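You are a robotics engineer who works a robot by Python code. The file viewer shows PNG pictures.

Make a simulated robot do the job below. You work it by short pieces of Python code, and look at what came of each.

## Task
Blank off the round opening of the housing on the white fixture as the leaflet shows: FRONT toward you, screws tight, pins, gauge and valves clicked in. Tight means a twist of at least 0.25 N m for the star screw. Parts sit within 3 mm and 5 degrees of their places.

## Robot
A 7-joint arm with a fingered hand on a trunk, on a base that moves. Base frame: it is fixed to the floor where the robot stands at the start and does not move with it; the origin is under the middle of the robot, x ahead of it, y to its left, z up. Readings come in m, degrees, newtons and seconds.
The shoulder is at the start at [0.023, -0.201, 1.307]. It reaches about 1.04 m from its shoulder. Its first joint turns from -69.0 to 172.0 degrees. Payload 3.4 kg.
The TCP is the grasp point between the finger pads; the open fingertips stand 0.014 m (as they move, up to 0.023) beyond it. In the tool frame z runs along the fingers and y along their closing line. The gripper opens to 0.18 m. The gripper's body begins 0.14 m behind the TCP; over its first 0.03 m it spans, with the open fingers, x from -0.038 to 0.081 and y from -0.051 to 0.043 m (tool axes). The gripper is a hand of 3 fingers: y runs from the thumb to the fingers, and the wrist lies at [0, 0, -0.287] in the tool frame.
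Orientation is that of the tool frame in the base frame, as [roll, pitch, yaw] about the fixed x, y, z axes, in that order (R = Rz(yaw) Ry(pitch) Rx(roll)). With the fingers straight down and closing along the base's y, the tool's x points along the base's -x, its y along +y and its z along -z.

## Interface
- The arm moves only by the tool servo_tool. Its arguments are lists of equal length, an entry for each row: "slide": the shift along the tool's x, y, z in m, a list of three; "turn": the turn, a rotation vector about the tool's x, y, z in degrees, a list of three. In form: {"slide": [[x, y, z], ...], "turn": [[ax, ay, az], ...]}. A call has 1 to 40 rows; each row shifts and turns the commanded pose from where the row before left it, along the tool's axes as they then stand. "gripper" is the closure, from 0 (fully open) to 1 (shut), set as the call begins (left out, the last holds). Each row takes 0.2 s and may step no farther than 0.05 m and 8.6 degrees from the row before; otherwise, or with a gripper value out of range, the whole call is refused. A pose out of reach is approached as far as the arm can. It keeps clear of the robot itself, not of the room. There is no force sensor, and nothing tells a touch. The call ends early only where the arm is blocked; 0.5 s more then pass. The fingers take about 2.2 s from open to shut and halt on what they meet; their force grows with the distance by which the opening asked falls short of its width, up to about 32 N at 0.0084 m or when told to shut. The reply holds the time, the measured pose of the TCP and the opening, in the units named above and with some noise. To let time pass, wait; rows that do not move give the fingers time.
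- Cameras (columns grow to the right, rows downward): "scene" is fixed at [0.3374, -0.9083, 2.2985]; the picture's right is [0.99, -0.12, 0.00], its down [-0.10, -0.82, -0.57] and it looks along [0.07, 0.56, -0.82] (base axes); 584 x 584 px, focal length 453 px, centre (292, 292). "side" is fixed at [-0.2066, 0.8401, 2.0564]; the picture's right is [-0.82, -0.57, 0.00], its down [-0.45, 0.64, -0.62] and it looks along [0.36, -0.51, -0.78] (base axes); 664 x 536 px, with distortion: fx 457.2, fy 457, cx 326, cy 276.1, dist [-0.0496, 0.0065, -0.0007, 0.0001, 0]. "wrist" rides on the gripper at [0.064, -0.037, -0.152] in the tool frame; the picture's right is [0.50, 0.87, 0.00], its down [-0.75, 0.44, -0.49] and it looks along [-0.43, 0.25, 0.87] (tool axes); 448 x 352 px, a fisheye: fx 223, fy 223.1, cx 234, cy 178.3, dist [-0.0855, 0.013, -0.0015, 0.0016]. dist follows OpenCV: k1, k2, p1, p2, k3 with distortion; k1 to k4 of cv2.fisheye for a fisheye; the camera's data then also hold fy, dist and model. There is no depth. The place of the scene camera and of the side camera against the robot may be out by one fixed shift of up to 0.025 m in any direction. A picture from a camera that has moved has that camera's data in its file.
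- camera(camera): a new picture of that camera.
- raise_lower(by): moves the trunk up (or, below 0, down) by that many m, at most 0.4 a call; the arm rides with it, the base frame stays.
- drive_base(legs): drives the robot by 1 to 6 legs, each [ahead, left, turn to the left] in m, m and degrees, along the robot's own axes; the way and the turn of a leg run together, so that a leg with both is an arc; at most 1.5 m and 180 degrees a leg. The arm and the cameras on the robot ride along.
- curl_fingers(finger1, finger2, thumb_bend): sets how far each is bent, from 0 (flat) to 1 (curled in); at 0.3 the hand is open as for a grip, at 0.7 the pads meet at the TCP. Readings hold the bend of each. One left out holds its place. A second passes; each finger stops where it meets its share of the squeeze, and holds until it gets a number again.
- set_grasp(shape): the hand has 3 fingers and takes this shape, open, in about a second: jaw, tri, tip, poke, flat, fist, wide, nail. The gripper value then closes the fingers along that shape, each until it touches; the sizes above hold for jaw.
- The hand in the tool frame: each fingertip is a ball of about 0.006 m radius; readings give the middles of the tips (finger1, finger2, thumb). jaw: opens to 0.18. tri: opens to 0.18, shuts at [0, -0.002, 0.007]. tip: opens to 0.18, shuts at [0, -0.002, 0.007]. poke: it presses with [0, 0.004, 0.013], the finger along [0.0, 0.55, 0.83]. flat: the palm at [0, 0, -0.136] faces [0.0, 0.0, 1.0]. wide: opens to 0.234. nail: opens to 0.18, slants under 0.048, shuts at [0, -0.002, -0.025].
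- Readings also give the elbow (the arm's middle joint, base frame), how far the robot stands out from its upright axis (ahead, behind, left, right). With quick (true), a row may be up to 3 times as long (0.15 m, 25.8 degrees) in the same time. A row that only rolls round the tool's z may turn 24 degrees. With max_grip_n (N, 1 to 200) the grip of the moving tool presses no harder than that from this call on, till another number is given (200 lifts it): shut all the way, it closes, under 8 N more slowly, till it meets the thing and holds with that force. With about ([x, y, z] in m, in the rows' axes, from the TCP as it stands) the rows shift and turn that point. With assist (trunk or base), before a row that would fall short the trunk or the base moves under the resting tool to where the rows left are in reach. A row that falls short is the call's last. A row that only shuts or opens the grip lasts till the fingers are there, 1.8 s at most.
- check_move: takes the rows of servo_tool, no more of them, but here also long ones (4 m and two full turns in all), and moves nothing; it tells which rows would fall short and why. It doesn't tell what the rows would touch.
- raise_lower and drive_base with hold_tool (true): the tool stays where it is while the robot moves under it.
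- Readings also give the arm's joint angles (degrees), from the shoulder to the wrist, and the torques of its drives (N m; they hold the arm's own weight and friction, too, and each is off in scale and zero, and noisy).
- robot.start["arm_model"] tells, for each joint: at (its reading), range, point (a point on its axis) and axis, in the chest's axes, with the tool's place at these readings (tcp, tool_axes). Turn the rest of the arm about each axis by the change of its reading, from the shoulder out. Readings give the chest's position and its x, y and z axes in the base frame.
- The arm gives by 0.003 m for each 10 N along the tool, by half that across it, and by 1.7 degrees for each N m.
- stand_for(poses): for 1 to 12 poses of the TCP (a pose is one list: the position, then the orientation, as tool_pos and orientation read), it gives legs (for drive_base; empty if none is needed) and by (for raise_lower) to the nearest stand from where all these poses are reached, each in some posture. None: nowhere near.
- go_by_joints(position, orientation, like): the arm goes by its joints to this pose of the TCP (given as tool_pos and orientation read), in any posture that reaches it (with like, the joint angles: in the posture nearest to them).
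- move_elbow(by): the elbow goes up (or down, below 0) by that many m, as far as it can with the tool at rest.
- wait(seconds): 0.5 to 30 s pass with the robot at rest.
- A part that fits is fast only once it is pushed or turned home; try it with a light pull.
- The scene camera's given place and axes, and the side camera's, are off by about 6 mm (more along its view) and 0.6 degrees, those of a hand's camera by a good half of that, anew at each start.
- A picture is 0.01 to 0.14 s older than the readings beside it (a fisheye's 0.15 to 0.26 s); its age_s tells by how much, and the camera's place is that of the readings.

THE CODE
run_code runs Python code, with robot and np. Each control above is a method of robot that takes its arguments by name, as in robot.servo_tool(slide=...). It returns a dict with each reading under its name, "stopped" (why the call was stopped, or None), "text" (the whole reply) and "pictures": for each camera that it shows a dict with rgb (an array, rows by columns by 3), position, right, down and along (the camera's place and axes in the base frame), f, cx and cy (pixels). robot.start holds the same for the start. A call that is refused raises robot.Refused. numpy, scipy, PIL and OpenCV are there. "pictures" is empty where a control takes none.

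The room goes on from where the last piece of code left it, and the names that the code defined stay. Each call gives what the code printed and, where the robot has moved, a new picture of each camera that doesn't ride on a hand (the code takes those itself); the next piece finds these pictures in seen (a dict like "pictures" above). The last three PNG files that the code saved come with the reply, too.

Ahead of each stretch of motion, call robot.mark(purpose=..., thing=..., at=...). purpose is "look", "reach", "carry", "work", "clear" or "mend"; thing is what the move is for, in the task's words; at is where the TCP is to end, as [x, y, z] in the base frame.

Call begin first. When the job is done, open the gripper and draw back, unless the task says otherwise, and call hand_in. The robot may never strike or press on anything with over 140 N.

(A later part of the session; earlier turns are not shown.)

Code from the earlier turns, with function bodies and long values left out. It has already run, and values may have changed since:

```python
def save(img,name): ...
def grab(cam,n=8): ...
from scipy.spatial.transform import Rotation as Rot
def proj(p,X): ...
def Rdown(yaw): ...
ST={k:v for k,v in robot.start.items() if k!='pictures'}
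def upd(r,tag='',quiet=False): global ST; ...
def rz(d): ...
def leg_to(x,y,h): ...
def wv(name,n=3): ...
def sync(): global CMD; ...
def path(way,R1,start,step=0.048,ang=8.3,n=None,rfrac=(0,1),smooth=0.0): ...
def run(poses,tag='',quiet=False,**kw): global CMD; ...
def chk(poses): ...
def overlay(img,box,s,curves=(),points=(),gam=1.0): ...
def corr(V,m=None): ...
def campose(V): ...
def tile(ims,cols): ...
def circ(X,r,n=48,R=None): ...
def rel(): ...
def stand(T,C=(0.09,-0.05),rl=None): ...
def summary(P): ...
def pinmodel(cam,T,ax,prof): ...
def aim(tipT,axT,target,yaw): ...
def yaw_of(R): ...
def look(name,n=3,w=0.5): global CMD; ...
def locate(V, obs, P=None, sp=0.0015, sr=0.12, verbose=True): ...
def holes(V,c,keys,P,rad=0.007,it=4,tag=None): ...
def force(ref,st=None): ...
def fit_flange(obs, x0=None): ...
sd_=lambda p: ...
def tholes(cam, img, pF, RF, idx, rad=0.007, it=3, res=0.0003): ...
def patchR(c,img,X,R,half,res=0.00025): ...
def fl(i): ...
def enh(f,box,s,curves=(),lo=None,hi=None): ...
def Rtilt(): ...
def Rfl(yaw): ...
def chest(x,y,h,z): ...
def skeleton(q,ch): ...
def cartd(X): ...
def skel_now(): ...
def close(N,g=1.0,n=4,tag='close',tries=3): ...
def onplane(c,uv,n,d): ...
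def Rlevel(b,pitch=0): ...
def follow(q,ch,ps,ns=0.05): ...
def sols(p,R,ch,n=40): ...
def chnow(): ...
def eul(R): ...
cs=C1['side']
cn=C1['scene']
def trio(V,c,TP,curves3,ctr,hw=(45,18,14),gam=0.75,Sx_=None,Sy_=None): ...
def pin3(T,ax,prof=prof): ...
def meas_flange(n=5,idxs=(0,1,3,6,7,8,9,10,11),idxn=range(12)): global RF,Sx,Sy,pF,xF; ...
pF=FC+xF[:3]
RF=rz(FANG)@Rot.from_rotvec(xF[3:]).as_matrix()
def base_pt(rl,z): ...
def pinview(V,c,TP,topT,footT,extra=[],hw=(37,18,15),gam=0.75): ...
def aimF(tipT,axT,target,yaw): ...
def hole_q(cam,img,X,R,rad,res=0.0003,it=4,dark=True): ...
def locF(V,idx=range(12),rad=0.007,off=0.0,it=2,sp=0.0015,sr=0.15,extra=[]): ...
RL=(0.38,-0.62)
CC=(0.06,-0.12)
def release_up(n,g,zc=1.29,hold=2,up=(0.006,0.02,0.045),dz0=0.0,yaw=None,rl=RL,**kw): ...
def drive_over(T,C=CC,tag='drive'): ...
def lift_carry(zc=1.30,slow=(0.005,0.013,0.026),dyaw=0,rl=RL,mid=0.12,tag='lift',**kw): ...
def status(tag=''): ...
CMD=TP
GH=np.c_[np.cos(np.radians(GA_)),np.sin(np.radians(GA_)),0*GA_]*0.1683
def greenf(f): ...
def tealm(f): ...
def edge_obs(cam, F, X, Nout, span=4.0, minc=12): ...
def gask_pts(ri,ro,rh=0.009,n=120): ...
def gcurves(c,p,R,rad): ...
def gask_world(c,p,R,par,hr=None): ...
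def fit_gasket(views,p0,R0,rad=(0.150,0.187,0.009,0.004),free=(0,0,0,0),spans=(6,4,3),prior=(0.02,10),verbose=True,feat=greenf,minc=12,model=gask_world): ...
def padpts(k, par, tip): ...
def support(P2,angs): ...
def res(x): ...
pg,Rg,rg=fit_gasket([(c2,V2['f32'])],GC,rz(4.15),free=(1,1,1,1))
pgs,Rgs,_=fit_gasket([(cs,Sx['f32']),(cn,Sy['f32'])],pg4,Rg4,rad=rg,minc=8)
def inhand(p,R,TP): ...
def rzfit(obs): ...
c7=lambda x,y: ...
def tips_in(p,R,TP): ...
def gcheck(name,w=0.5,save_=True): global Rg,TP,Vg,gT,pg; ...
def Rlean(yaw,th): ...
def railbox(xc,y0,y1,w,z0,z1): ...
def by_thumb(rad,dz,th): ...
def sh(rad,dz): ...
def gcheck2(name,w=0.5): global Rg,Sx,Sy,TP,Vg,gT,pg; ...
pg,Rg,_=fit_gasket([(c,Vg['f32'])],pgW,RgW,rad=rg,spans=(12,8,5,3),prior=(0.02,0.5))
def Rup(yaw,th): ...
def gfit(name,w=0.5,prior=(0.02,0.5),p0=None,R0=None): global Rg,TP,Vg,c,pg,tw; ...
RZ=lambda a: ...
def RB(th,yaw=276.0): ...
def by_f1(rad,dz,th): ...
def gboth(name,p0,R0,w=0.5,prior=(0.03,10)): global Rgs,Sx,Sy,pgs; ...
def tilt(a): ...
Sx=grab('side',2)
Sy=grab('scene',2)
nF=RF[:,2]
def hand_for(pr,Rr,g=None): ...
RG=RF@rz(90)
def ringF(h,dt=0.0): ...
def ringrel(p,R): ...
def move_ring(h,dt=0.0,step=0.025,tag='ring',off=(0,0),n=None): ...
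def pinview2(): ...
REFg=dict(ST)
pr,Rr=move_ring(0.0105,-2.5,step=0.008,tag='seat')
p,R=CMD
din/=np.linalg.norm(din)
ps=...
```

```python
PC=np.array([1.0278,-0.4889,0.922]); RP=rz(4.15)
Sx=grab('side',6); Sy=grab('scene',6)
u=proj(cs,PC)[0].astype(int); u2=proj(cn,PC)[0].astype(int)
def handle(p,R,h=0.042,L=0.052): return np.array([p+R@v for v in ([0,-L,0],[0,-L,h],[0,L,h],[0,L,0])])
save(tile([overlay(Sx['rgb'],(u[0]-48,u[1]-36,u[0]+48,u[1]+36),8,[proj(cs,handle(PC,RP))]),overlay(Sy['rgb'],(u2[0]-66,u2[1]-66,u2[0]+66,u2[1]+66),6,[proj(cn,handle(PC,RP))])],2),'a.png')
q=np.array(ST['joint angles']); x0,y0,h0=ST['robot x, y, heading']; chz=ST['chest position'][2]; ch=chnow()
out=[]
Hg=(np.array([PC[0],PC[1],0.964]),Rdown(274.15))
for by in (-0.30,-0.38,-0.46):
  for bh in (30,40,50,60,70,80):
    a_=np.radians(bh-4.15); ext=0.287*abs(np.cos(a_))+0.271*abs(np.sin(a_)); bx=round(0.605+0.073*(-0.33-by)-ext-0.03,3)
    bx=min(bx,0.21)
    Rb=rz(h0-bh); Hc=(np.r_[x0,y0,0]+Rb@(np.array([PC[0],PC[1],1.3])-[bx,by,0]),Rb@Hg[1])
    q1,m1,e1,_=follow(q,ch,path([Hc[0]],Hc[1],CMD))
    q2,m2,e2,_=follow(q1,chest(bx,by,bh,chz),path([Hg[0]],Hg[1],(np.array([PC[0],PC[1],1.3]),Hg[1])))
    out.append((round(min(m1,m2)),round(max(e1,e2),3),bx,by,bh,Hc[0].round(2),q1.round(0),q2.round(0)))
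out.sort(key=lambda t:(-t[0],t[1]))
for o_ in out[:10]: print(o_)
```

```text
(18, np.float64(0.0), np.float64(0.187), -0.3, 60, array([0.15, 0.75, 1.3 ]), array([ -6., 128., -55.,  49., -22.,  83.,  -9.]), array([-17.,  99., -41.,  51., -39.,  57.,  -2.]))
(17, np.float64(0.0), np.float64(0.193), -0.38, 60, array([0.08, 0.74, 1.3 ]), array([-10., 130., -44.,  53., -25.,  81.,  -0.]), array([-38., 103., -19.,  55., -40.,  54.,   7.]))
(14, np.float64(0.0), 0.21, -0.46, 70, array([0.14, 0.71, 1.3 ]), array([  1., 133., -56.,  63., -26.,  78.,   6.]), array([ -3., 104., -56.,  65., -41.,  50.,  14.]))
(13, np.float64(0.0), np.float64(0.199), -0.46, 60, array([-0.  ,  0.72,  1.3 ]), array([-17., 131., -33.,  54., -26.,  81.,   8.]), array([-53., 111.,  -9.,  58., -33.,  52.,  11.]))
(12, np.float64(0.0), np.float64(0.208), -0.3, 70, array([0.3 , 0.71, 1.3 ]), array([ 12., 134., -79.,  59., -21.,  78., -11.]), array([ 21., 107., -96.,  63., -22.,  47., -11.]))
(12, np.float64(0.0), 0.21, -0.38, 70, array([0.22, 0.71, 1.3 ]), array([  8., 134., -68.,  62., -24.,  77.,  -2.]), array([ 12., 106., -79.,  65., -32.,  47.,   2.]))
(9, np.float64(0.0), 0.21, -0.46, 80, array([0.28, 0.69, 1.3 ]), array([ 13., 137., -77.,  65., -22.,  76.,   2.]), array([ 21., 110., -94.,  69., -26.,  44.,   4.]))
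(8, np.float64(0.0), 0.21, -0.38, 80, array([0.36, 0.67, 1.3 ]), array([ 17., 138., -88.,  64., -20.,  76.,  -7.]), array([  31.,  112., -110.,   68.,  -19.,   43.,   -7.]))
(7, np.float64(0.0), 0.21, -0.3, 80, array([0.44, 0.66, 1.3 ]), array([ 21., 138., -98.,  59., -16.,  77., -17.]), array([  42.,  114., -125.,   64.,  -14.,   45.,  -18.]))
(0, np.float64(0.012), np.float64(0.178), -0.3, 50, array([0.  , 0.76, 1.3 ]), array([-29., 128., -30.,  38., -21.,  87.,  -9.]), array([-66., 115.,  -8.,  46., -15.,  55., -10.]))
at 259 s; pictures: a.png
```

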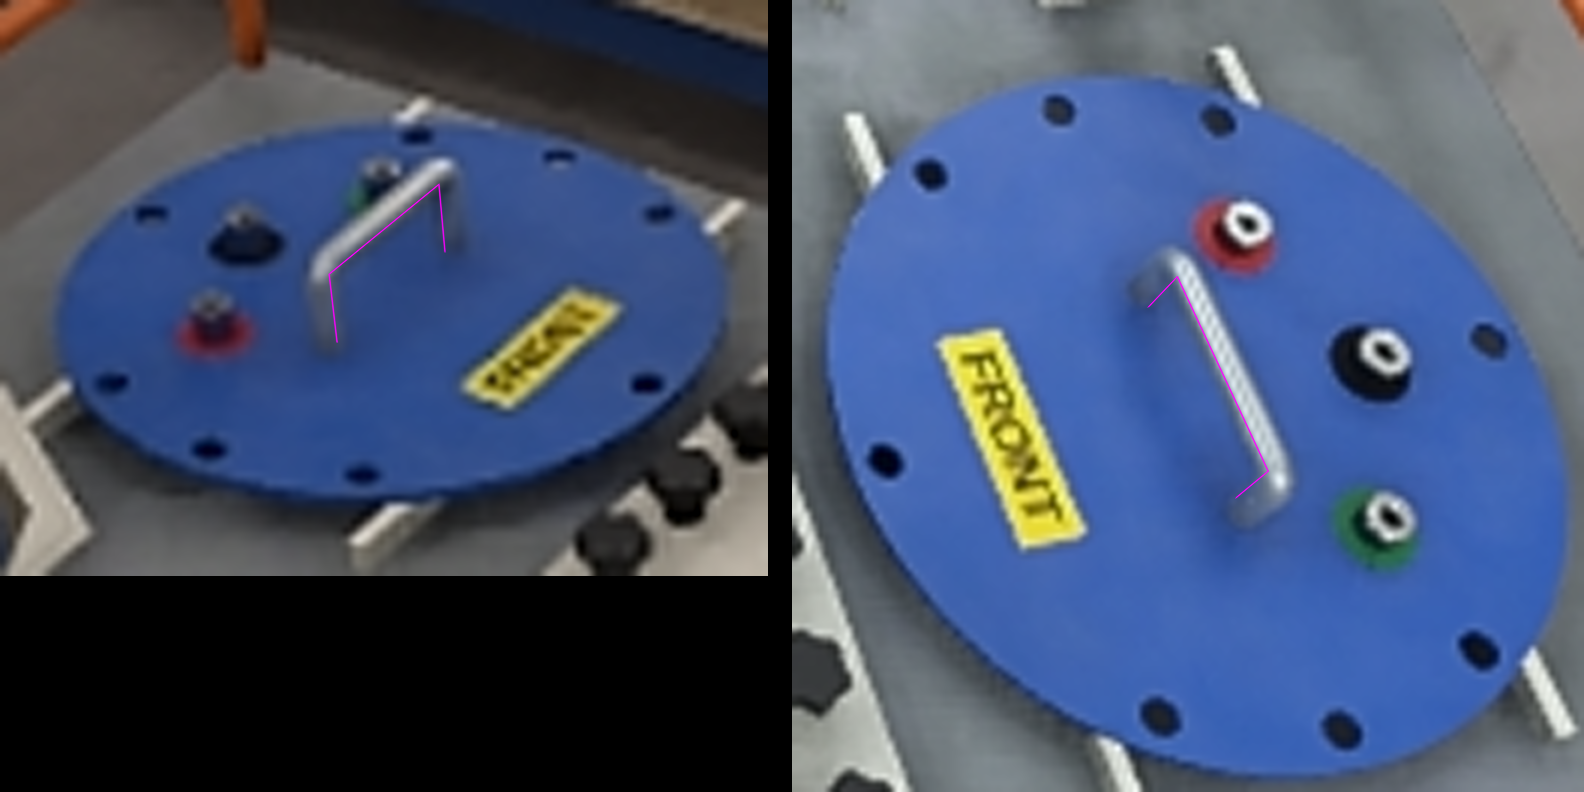

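```python
BS=(0.16,-0.38,63)
Rb=rz(h0-BS[2]); Hc=(np.r_[x0,y0,0]+Rb@(np.array([PC[0]-0.03,PC[1],1.29])-[BS[0],BS[1],0]),Rb@Hg[1]); print(Hc[0])
ps=path([CMD[0]+nF*0.09,Hc[0]],Hc[1],CMD,smooth=0.06,rfrac=(0.05,1)); print(len(ps),chk(ps)[:100])
q1,m1,e1,_=follow(q,ch,ps); q2,m2,e2,_=follow(q1,chest(*BS,chz),path([Hg[0]],Hg[1],(np.array([PC[0]-0.03,PC[1],1.29]),Hg[1]))); print(m1,m2,e2,q1.round(0),q2.round(0))
robot.mark(purpose="reach",thing="blue plate (handle)",at=[float(v) for v in Hg[0]])
r=run(ps,'rise',gripper=0.68,max_grip_n=200)
if not r['stopped']:
    r=upd(robot.drive_base(legs=[leg_to(*BS)]),'drive'); sync()
```

```text
[0.1197 0.7376 1.29  ]
19 every row is in reach
fingertips at the last pose, as now bent (base frame): [[0.135, 0.731, 1.283],
16.70091213938207 17.20472271453142 4.855631705369285e-06 [ -5. 128. -50.  54. -27.  80.   0.] [-49. 100. -11.  45. -35.  59.   1.]
[rise] t=263.7 stop=None pos=[0.1193, 0.7367, 1.2909] ori=[-180.0, 0.0, 9.3] w=0.0568 base=[0.0872, -0.1066, 158.2]
    q=[-8.0, 133.9, -56.4, 58.5, -16.5, 77.2, -4.0] tau=[6.37, 20.93, 1.14, -6.99, 0.36, 0.01, 0.23] chestz=1.3864
    tips=[[0.0296, 0.0164, 0.0083], [-0.0307, 0.0184, 0.008], [0.0001, -0.035, 0.0071]] bend=[0.57, 0.57, 0.57]
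[drive] t=268.2 stop=None pos=[1.0061, -0.4767, 1.2905] ori=[180.0, -0.1, -84.8] w=0.0568 base=[0.166, -0.3791, 64.1]
    q=[-8.1, 133.9, -56.4, 58.4, -16.5, 77.3, -4.1] tau=[5.88, 20.02, 1.46, -7.45, 0.43, 0.16, 0.17] chestz=1.3866
    tips=[[0.0296, 0.0164, 0.0083], [-0.0307, 0.0184, 0.008], [0.0001, -0.035, 0.0071]] bend=[0.57, 0.57, 0.57]
at 268 s; pictures: scene, side
```

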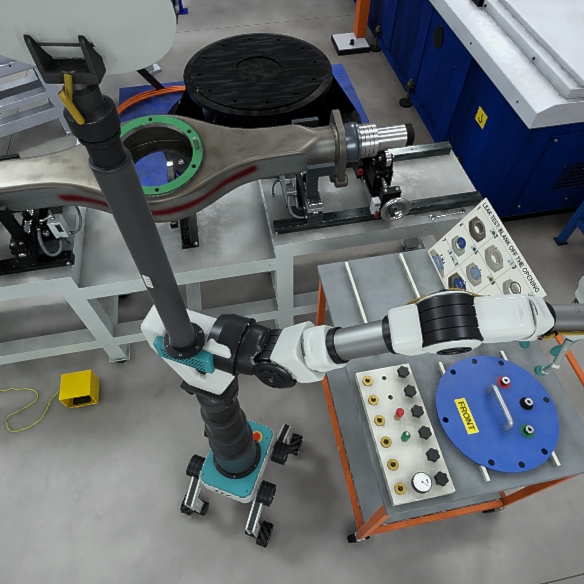

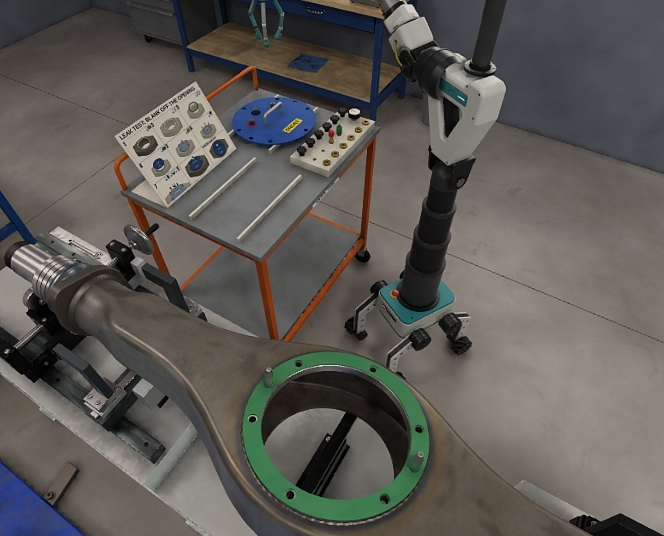

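```python
Sx=grab('side',4); Sy=grab('scene',4)
pgF,RgF,_=fit_gasket([(cs,Sx['f32']),(cn,Sy['f32'])],*ringF(0.001),rad=rg,minc=8,spans=(3,3,3,3)); ringrel(pgF,RgF)
Vh=wv('p0',3)
ps=path([[PC[0],PC[1],1.02]],Rdown(274.15),CMD); print(chk(ps)[:100])
r=run(ps,'down')
Vp=look('p1',4); cp=corr(Vp); TP=campose(Vp)
def bluef(f):
    f=f.astype(np.float32); return f[...,2]-np.maximum(f[...,0],f[...,1])
def plate_pts(ro,rh,n=120):
    t=np.linspace(0,2*np.pi,n,endpoint=False); d=np.c_[np.cos(t),np.sin(t),0*t]
    t2=np.linspace(0,2*np.pi,12,endpoint=False); d2=np.c_[np.cos(t2),np.sin(t2),0*t2]
    return np.vstack([d*ro]+[h+d2*rh for h in GH]),np.vstack([d]+[-d2]*8)
def plate_world(c,p,R,par):
    Xl,Nl=plate_pts(par[0],par[1]); Xw=Xl@R.T+p; Nw=Nl@R.T
    vis=((c['position']-Xw)*Nw).sum(1)>0; vis[120:]=False
    return Xw-np.outer(vis,R[:,2])*par[2],Nw
def fit_plate(views,p0,R0,par=(0.187,0.0088,0.004),**kw): return fit_gasket(views,p0,R0,rad=par,feat=bluef,model=plate_world,**{'free':(0,0,0),**kw})
def pcurves(c,p,R,par): return [proj(c,circ(p,par[0],96,R=R))]+[proj(c,circ(p+R@h,par[1],R=R)) for h in GH]+[proj(c,handle(p,R,0.048,0.058))]
pp,Rpl,rp=fit_plate([(cp,Vp['f32'])],PC,RP,free=(1,1,1),spans=(8,5,3))
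pps,Rps,rps=fit_plate([(cs,Sx['f32']),(cn,Sy['f32'])],PC,RP,free=(1,1,1),spans=(3,3,3))
save(overlay(Vp['rgb'],(0,0,448,352),3,pcurves(cp,pp,Rpl,rp)),'a.png')
save(overlay(Vh['rgb'],(0,0,448,352),3),'b.png')
```

```text
fit [-0.0262  0.5687  1.1649] [ -0.2  -12.45  94.16] par [0.1508 0.186  0.0092 0.0021] n [329, 221] med px 0.23 sd [0.08 0.08 0.16] [0.05 0.08 0.05] [0. 0. 0. 0.]
ring in flange frame [-0.4 -0.1  3.5] [-0.19 -0.26 -0.02] holes [array([-0.4, -0.2,  4.3]), array([-0.5, -0.1,  2.8])]
every row is in reach
fingertips at the last pose, as now bent (base frame): [[1.012, -0.518, 1.012]
[down] t=270.9 stop=None pos=[1.0271, -0.4858, 1.0201] ori=[-179.9, 0.5, -85.9] w=0.0568 base=[0.166, -0.3789, 64.1]
    q=[-23.0, 112.0, -46.7, 58.3, -21.1, 54.5, -2.0] tau=[6.98, 21.85, 1.25, -5.61, 0.32, 0.03, 0.22] chestz=1.3882
    tips=[[0.0296, 0.0164, 0.0083], [-0.0307, 0.0184, 0.008], [0.0001, -0.035, 0.0071]] bend=[0.57, 0.57, 0.57]
fit [ 1.0264 -0.4886  0.9218] [0.19 0.21 4.18] par [0.1873 0.0083 0.004 ] n [158] med px 0.09 sd [0.15 0.17 0.21] [0.09 0.08 0.04] [0.17 0.09 3.  ]
fit [ 1.0277 -0.489   0.9218] [-0.05  0.08  4.12] par [0.1865 0.0078 0.0034] n [184, 216] med px 0.1 sd [0.17 0.12 0.31] [0.08 0.1  0.07] [0.16 0.13 0.6 ]
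at 271 s; pictures: scene, side, a.png, b.png
```

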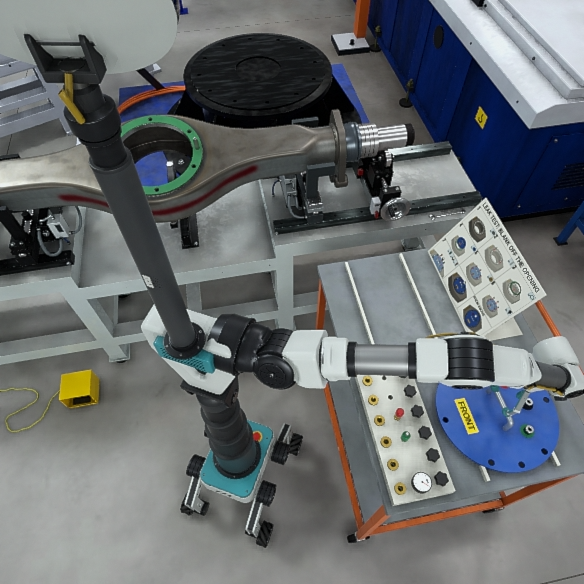

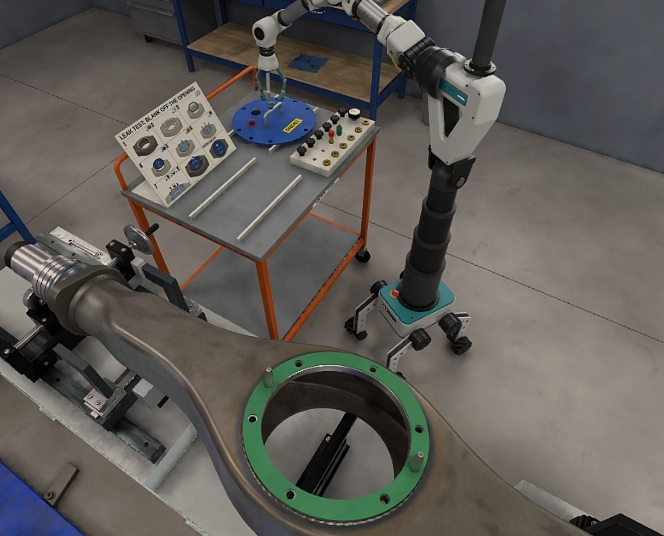

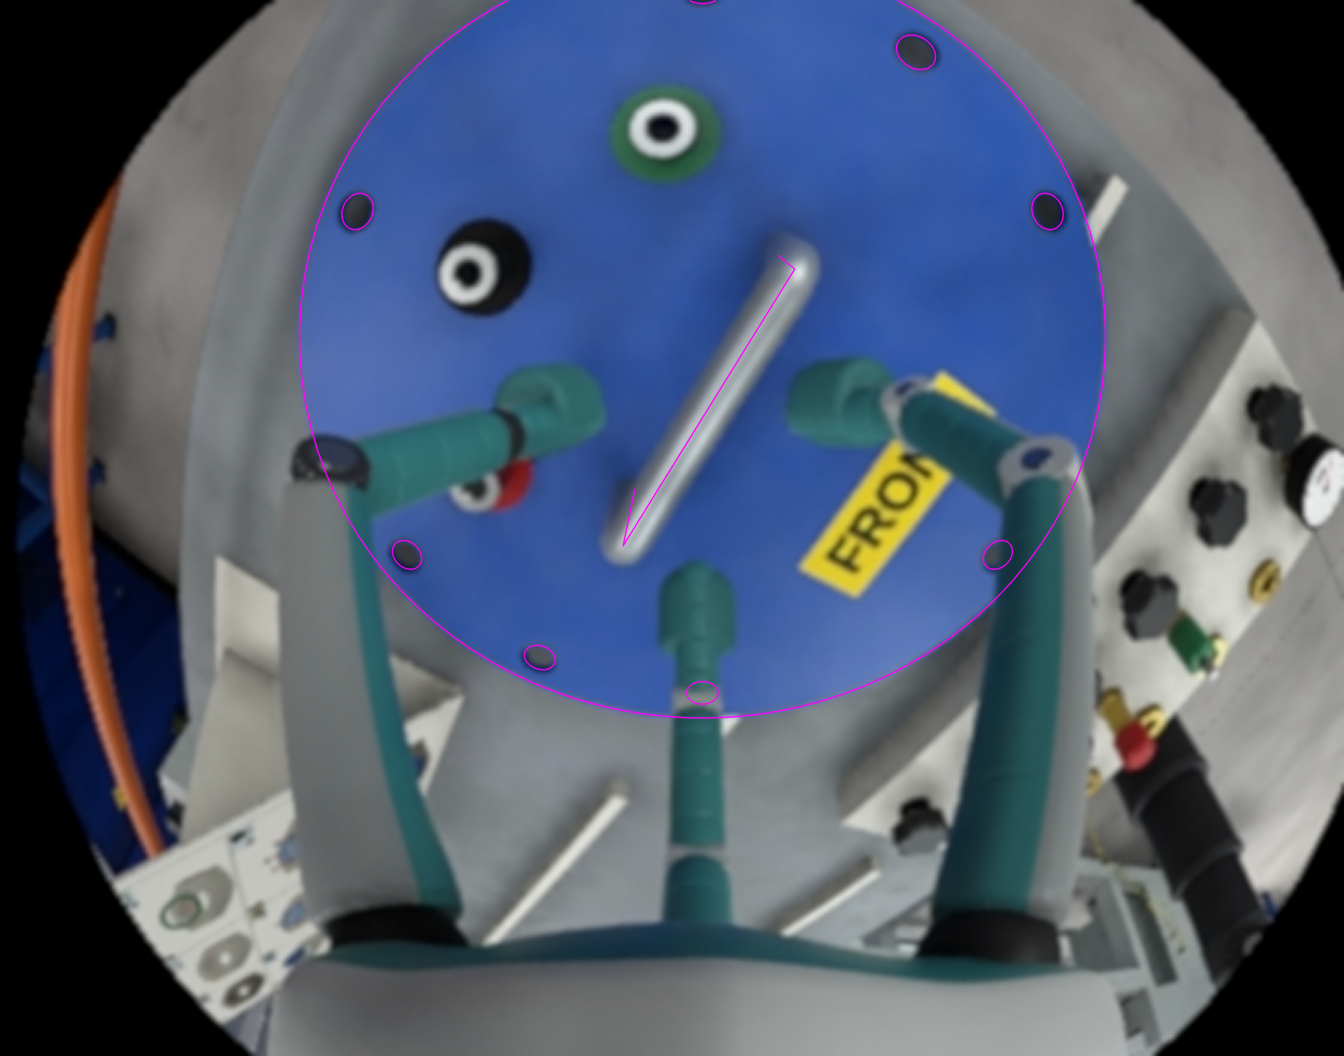

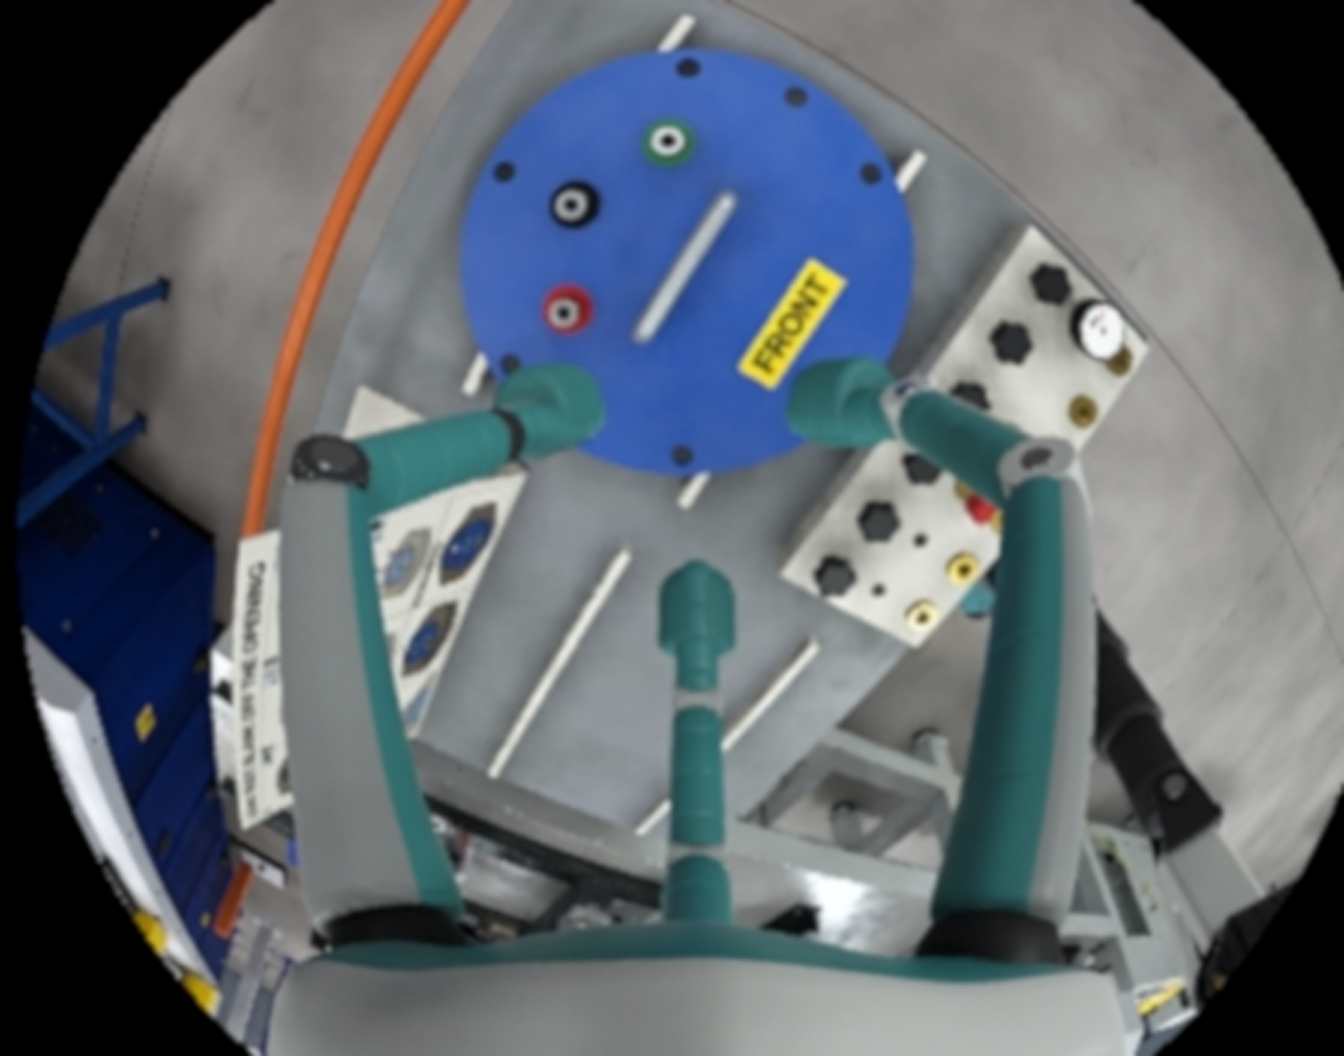

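```python
rp=np.array([0.187,0.0082,0.004])
Tp=pp+Rpl@np.array([-0.004,0,0]); Tp[2]=pp[2]+0.038
ps=path([Tp+[0,0,0.03],Tp],Rdown(274.17),CMD,step=0.02)
r=run(ps,'down',quiet=True)
REFp=dict(ST)
r=close(24,n=4)
def pboth(name,p0,R0,w=0.5,spans=(12,8,5,3)):
    global Vp,cp,TP,pp,Rpl,pps,Rps,Sx,Sy
    Vp=look(name,3,w=w); cp=corr(Vp); TP=campose(Vp)
    pp,Rpl,_=fit_plate([(cp,Vp['f32'])],p0,R0,par=rp,spans=spans,prior=(0.03,10))
    Sx=grab('side',2); Sy=grab('scene',2)
    pps,Rps,_=fit_plate([(cs,Sx['f32']),(cn,Sy['f32'])],pp,Rpl,par=rp,spans=(3,3,3,3))
    g=inhand(pp,Rpl,TP); print('bar in hand',((pp+Rpl@[0,0,0.048]-TP[0])@TP[1]).round(4),'rot',Rot.from_matrix(g[1]@(Rdown(274.15).T@RP).T).as_rotvec(degrees=True).round(2),ST['fingertips'],ST['grip_width'])
    save(overlay(Vp['rgb'],(0,0,448,352),3,pcurves(cp,pp,Rpl,rp)),'a.png')
pboth('p2',pp,Rpl); print(force(REFp))
```

```text
[close] t=275.8 stop=None pos=[1.0235, -0.4914, 0.9606] ori=[-179.9, -0.4, -85.8] w=0.0031 base=[0.166, -0.3789, 64.1]
    q=[-31.6, 107.1, -38.8, 56.4, -23.7, 50.6, -0.9] tau=[6.52, 20.03, 1.77, -5.17, 0.29, 0.95, 0.15] chestz=1.3886
    tips=[[0.003, -0.0003, 0.0071], [-0.0054, 0.0001, 0.0061], [0.0, -0.0053, 0.0049]] bend=[0.71, 0.71, 0.68]
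fit [ 1.0273 -0.4878  0.922 ] [0.17 0.24 4.08] par [0.187  0.0082 0.004 ] n [141] med px 0.13 sd [0.17 0.17 0.09] [0.07 0.07 0.04] [0. 0. 0.]
fit [ 1.0277 -0.4887  0.9222] [0.1  0.29 4.07] par [0.187  0.0082 0.004 ] n [179, 117] med px 0.15 sd [0.21 0.16 0.26] [0.1  0.09 0.1 ] [0. 0. 0.]
bar in hand [-0.0019 -0.0041 -0.0117] rot [-0.26 -0.32  0.03] [[0.003, -0.0003, 0.0071], [-0.0054, 0.0001, 0.0061], [0.0, -0.0053, 0.0049]] 0.0033
[ 3.32  0.12 -3.44 -0.01 -0.   -0.02]
at 276 s; pictures: scene, side, a.png
```

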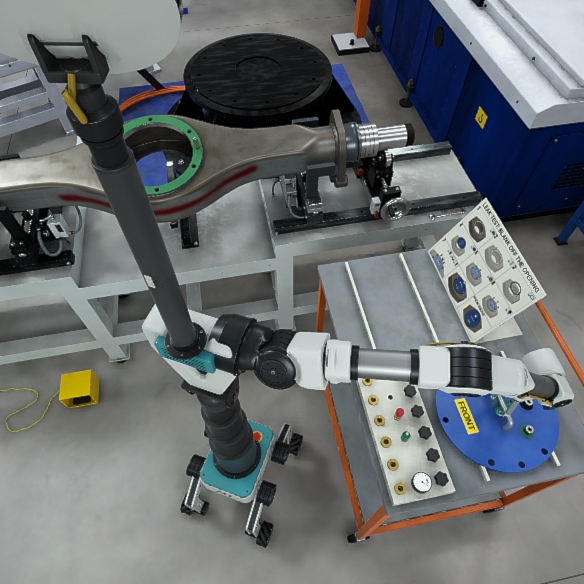

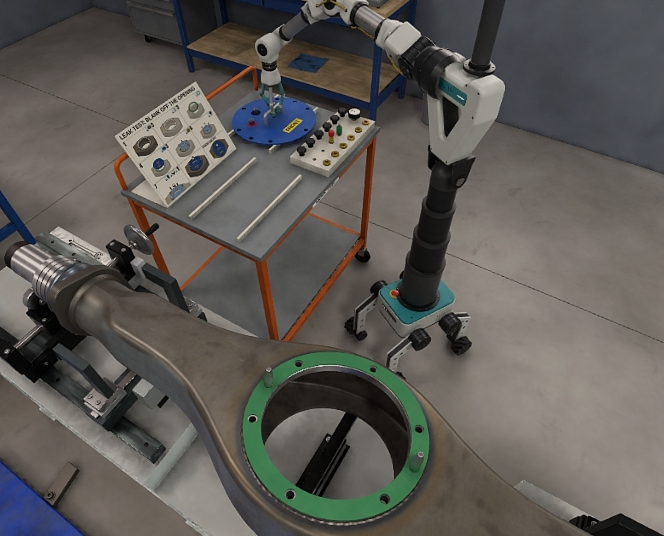

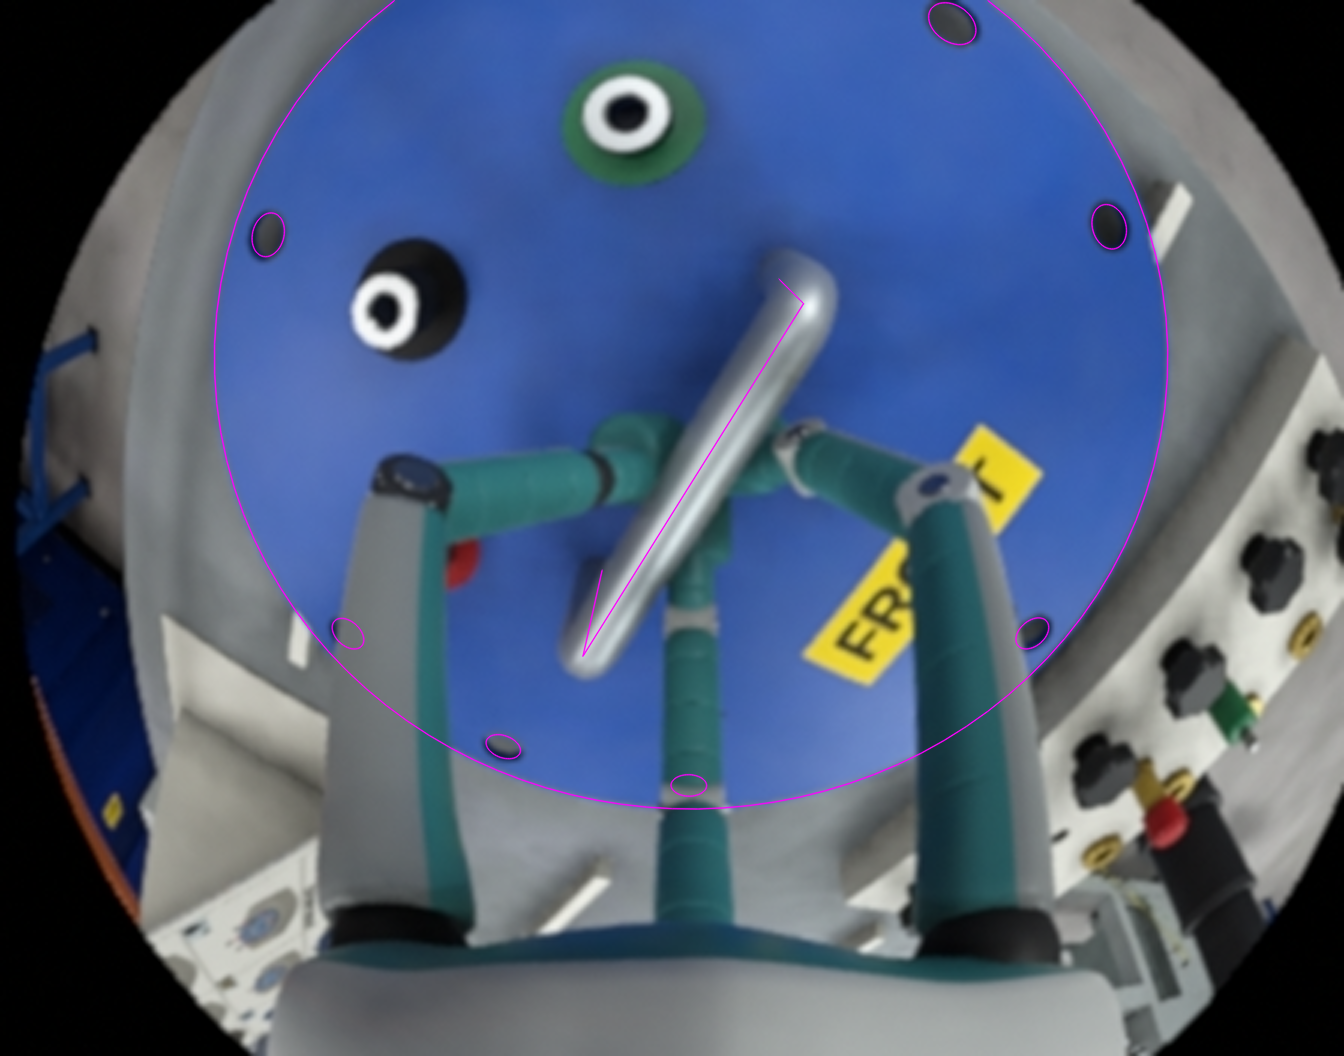

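```python
robot.mark(purpose="carry",thing="blue plate",at=[float(v) for v in pF+nF*0.047])
p,R=CMD
r=run([(p+[0,0,d],R) for d in (0.002,0.007,0.015,0.027,0.04)],'lift')
pboth('p3',pp+[0,0,0.034],Rpl,spans=(14,8,5,3)); print(force(REFp))
```

```text
[lift] t=277.8 stop=None pos=[1.023, -0.4918, 1.0011] ori=[180.0, -0.3, -85.9] w=0.003 base=[0.166, -0.3789, 64.1]
    q=[-23.7, 112.4, -47.7, 60.5, -20.5, 52.0, -1.9] tau=[11.1, 30.62, 4.4, -11.14, 1.28, 0.07, 0.18] chestz=1.3852
    tips=[[0.0035, 0.001, 0.0067], [-0.0042, 0.001, 0.0054], [0.0, -0.0053, 0.0049]] bend=[0.71, 0.71, 0.68]
fit [ 1.0265 -0.4895  0.9624] [-0.39  1.16  3.54] par [0.187  0.0082 0.004 ] n [141] med px 0.15 sd [0.18 0.18 0.09] [0.07 0.07 0.05] [0. 0. 0.]
fit [ 1.0279 -0.4894  0.9614] [-0.55  0.3   3.68] par [0.187  0.0082 0.004 ] n [173, 121] med px 0.14 sd [0.2  0.15 0.25] [0.09 0.09 0.09] [0. 0. 0.]
bar in hand [-0.0016 -0.0032 -0.0094] rot [-0.96  0.1   0.54] [[0.0035, 0.001, 0.0067], [-0.0042, 0.001, 0.0054], [0.0, -0.0053, 0.0049]] 0.003
[ -0.21   0.52 -19.27  -0.06  -0.04   0.01]
at 278 s; pictures: scene, side, a.png
```

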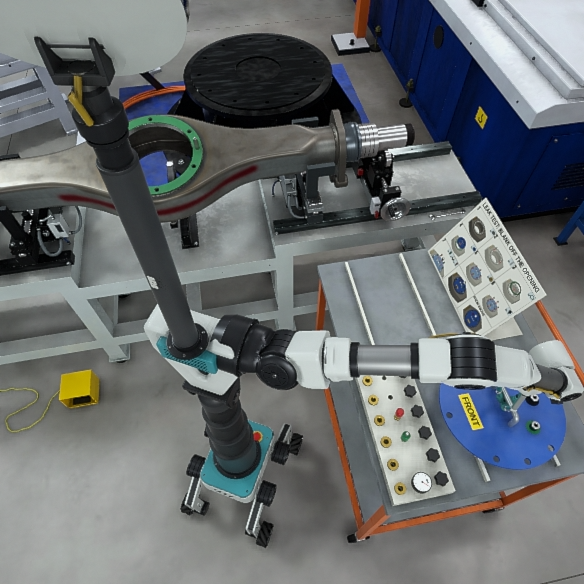

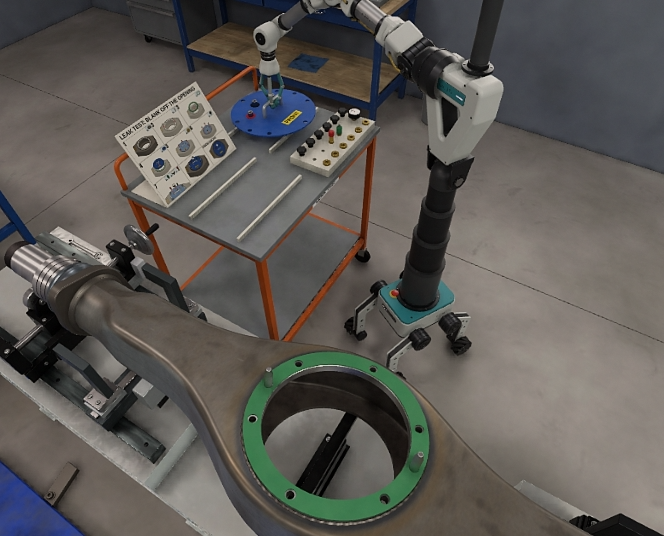

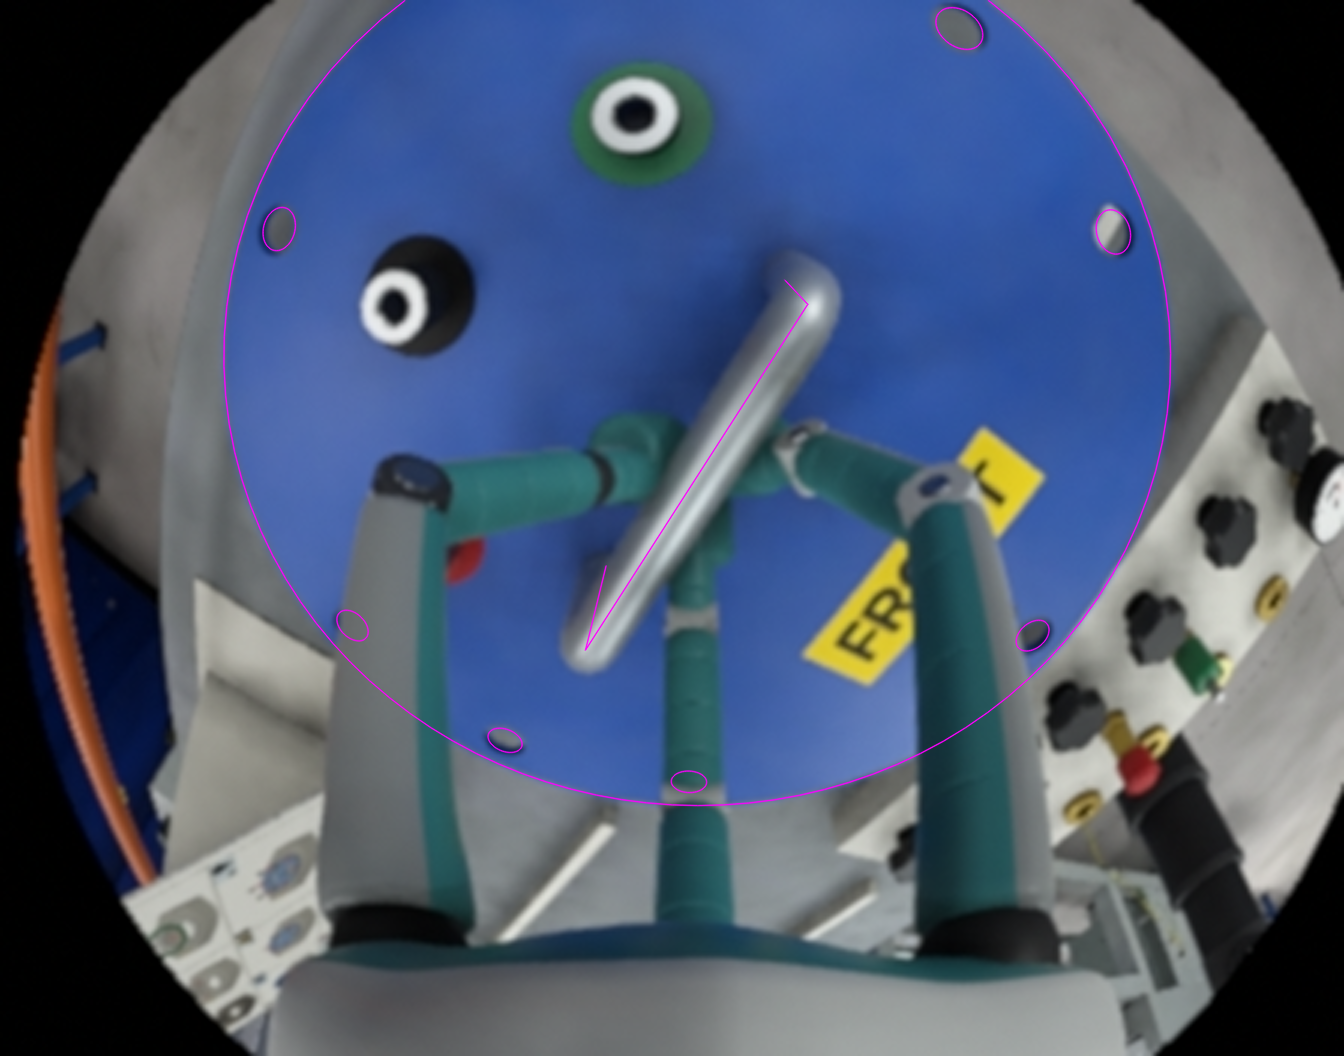

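```python
pT=inhand(pp,Rpl,TP)
Tf=pF+nF*0.18; sx,sy,sh=stand(Tf,C=CC,rl=RL); print(sx,sy,sh)
x0,y0,h0=ST['robot x, y, heading']
p,R=CMD
ps=path([[p[0]-0.01,p[1],1.24],base_pt(RL,1.33)],Rdown(4.15-(sh-h0)),CMD,step=0.036,smooth=0.07); print(len(ps),chk(ps)[:80])
r=run(ps,'raise')
print(force(REFp))
if not r['stopped']:
    r=upd(robot.drive_base(legs=[leg_to(sx,sy,sh)]),'drive'); sync()
    pboth('p4',CMD[0]+CMD[1]@pT[0],CMD[1]@pT[1])
def platerel(p,R): print('plate in flange frame',((p-pF)@RF*1000).round(1),Rot.from_matrix(RF.T@R@rz(-90)).as_euler('xyz',degrees=True).round(2),'holes',[((p+R@GH[i]-fl(j))@RF*1000).round(1) for i,j in ((6,0),(2,6))])
platerel(pps,Rps); platerel(pp,Rpl)
```

```text
0.0690395312314826 -0.19100294608327062 155.75114547940635
15 every row is in reach
fingertips at the last pose, as now bent (base frame): [[0
[raise] t=282.7 stop=None pos=[0.8844, -0.3071, 1.3304] ori=[-180.0, 0.0, -87.4] w=0.003 base=[0.1661, -0.3789, 64.1]
    q=[2.1, 134.5, -25.2, 79.1, -42.3, 81.8, 35.8] tau=[14.38, 24.01, 9.57, -10.16, 1.57, -0.05, 0.24] chestz=1.3876
    tips=[[0.0035, 0.001, 0.0067], [-0.0042, 0.001, 0.0054], [0.0, -0.0053, 0.0049]] bend=[0.71, 0.71, 0.68]
[  0.63  -1.32 -17.83   0.04   0.    -0.  ]
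[drive] t=287.4 stop=None pos=[-0.0448, 0.5212, 1.3287] ori=[-179.8, -0.1, 5.5] w=0.003 base=[0.0633, -0.1921, 156.8]
    q=[2.1, 134.5, -25.2, 79.1, -42.2, 81.8, 35.8] tau=[14.01, 24.27, 9.98, -10.14, 1.6, -0.02, 0.24] chestz=1.3866
    tips=[[0.0035, 0.001, 0.0067], [-0.0042, 0.001, 0.0054], [0.0, -0.0053, 0.0049]] bend=[0.71, 0.71, 0.68]
fit [-0.0446  0.5243  1.2893] [-1.49  1.52 94.99] par [0.187  0.0082 0.004 ] n [134] med px 0.2 sd [0.18 0.19 0.11] [0.07 0.08 0.05] [0. 0. 0.]
fit [-0.0455  0.5235  1.2888] [-2.14  0.75 94.63] par [0.187  0.0082 0.004 ] n [198, 91] med px 0.23 sd [0.1  0.11 0.2 ] [0.08 0.09 0.05] [0. 0. 0.]
bar in hand [-0.0015 -0.0038 -0.0083] rot [-1.6   1.5   0.31] [[0.0035, 0.001, 0.0067], [-0.0042, 0.001, 0.0054], [0.0, -0.0053, 0.0049]] 0.003
plate in flange frame [-23.1 -15.6 133.9] [-13.4   -2.03   0.93] holes [array([-23.2, -12.9, 139.9]), array([-23. , -18.4, 128. ])]
plate in flange frame [-22.2 -14.8 134.3] [-14.17  -1.32   1.16] holes [array([-22.2, -11.4, 138.1]), array([-22.1, -18.2, 130.4])]
at 288 s; pictures: scene, side, a.png
```

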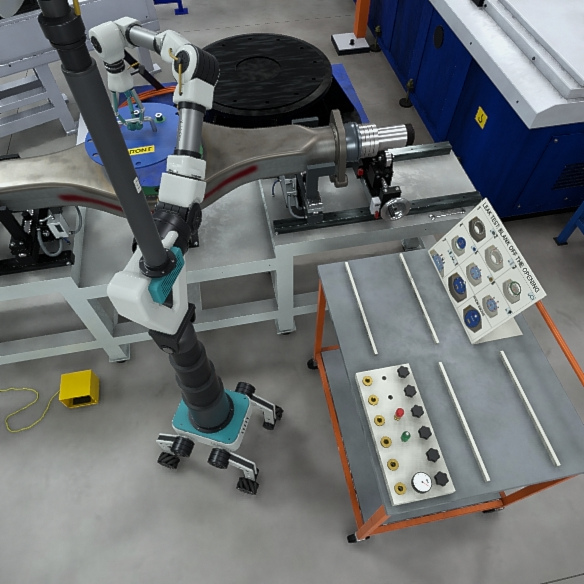

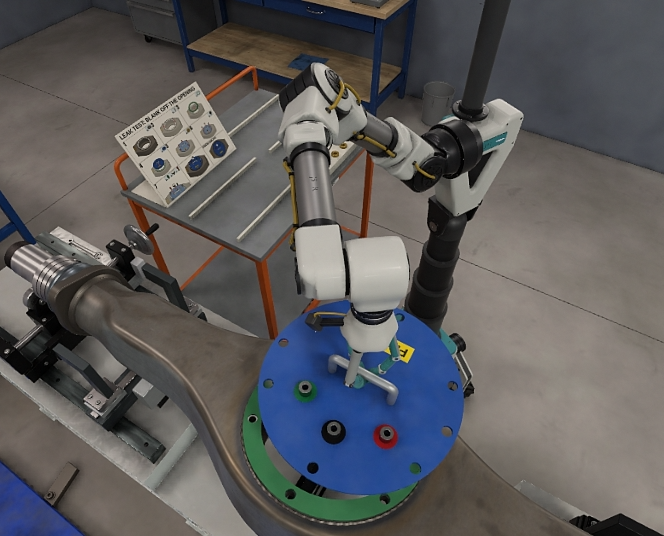

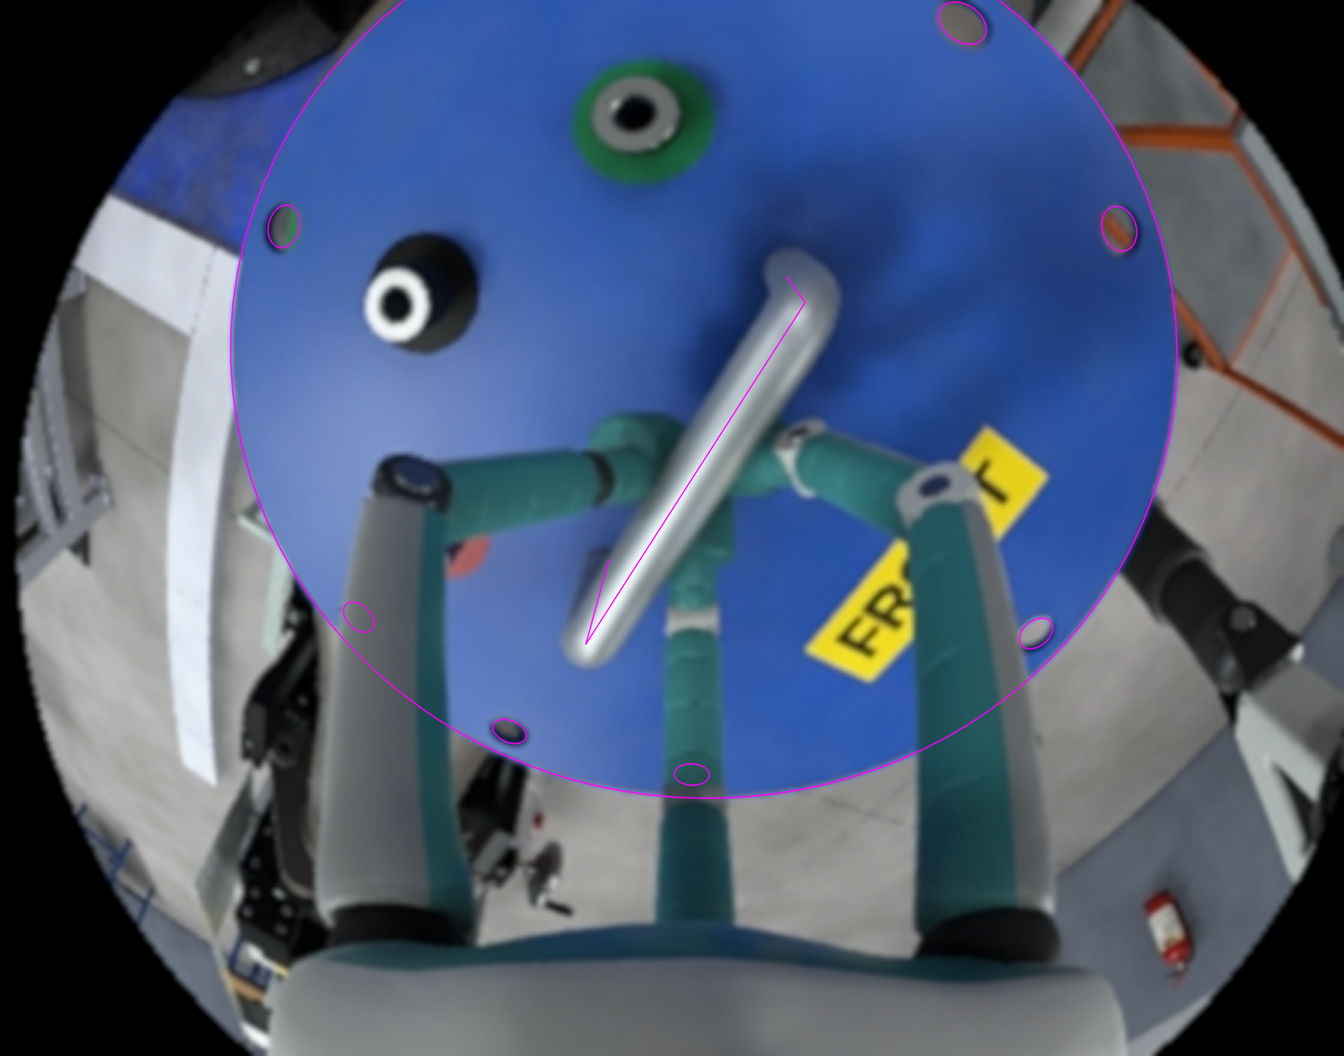

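```python
def plateF(h,dt=0.0,off=(0,0)): return pF+RF@np.array([off[0],off[1],h+0.004]),Rot.from_rotvec(RF[:,0]*np.radians(dt)).as_matrix()@RG
def move_plate(h,dt=0.0,step=0.025,tag='plate',off=(0,0),n=None,ang=8.3):
    g=inhand((pps+pp)/2 if USEW else pps,Rps,CMD); pr,Rr=plateF(h,dt,off)
    H=hand_for(pr,Rr,g); r=run(path([H[0]],H[1],CMD,step=step,n=n,ang=ang),tag); return pr,Rr
USEW=False
pr,Rr=move_plate(0.074,0,ang=3.5)
pboth('p5',pr,Rot.from_rotvec(RF[:,0]*np.radians(-3)).as_matrix()@Rr,spans=(16,12,8,5,3)); platerel(pps,Rps); platerel(pp,Rpl)
```

```text
[plate] t=289.5 stop=None pos=[-0.0228, 0.5411, 1.2748] ori=[-166.6, 1.9, 5.5] w=0.0031 base=[0.0633, -0.1922, 156.8]
    q=[12.6, 134.8, -35.0, 94.4, -54.6, 62.6, 43.3] tau=[11.72, 23.15, 10.82, -10.1, 0.68, -1.3, 0.22] chestz=1.3875
    tips=[[0.0035, 0.001, 0.0067], [-0.0042, 0.001, 0.0054], [0.0, -0.0053, 0.0049]] bend=[0.71, 0.71, 0.68]
fit [-0.0243  0.5458  1.2355] [ 0.1  -3.07 94.6 ] par [0.187  0.0082 0.004 ] n [144] med px 0.25 sd [0.17 0.17 0.11] [0.07 0.08 0.05] [0. 0. 0.]
fit [-0.0237  0.5451  1.2345] [-0.36 -4.14 94.46] par [0.187  0.0082 0.004 ] n [196, 60] med px 0.25 sd [0.11 0.14 0.3 ] [0.1  0.12 0.06] [0. 0. 0.]
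bar in hand [-0.0017 -0.0029 -0.0081] rot [-10.39   2.1    0.63] [[0.0035, 0.001, 0.0067], [-0.0042, 0.001, 0.0054], [0.0, -0.0053, 0.0049]] 0.0031
plate in flange frame [ 0.2 -8.1 76.6] [-8.5  -0.35  0.33] holes [array([ 0.3, -7.1, 77.6]), array([ 0.2, -9.1, 75.6])]
plate in flange frame [-0.3 -7.1 77.4] [-9.57  0.14  0.39] holes [array([-0.2, -6. , 77. ]), array([-0.3, -8.3, 77.8])]
at 290 s; pictures: scene, side, a.png
```

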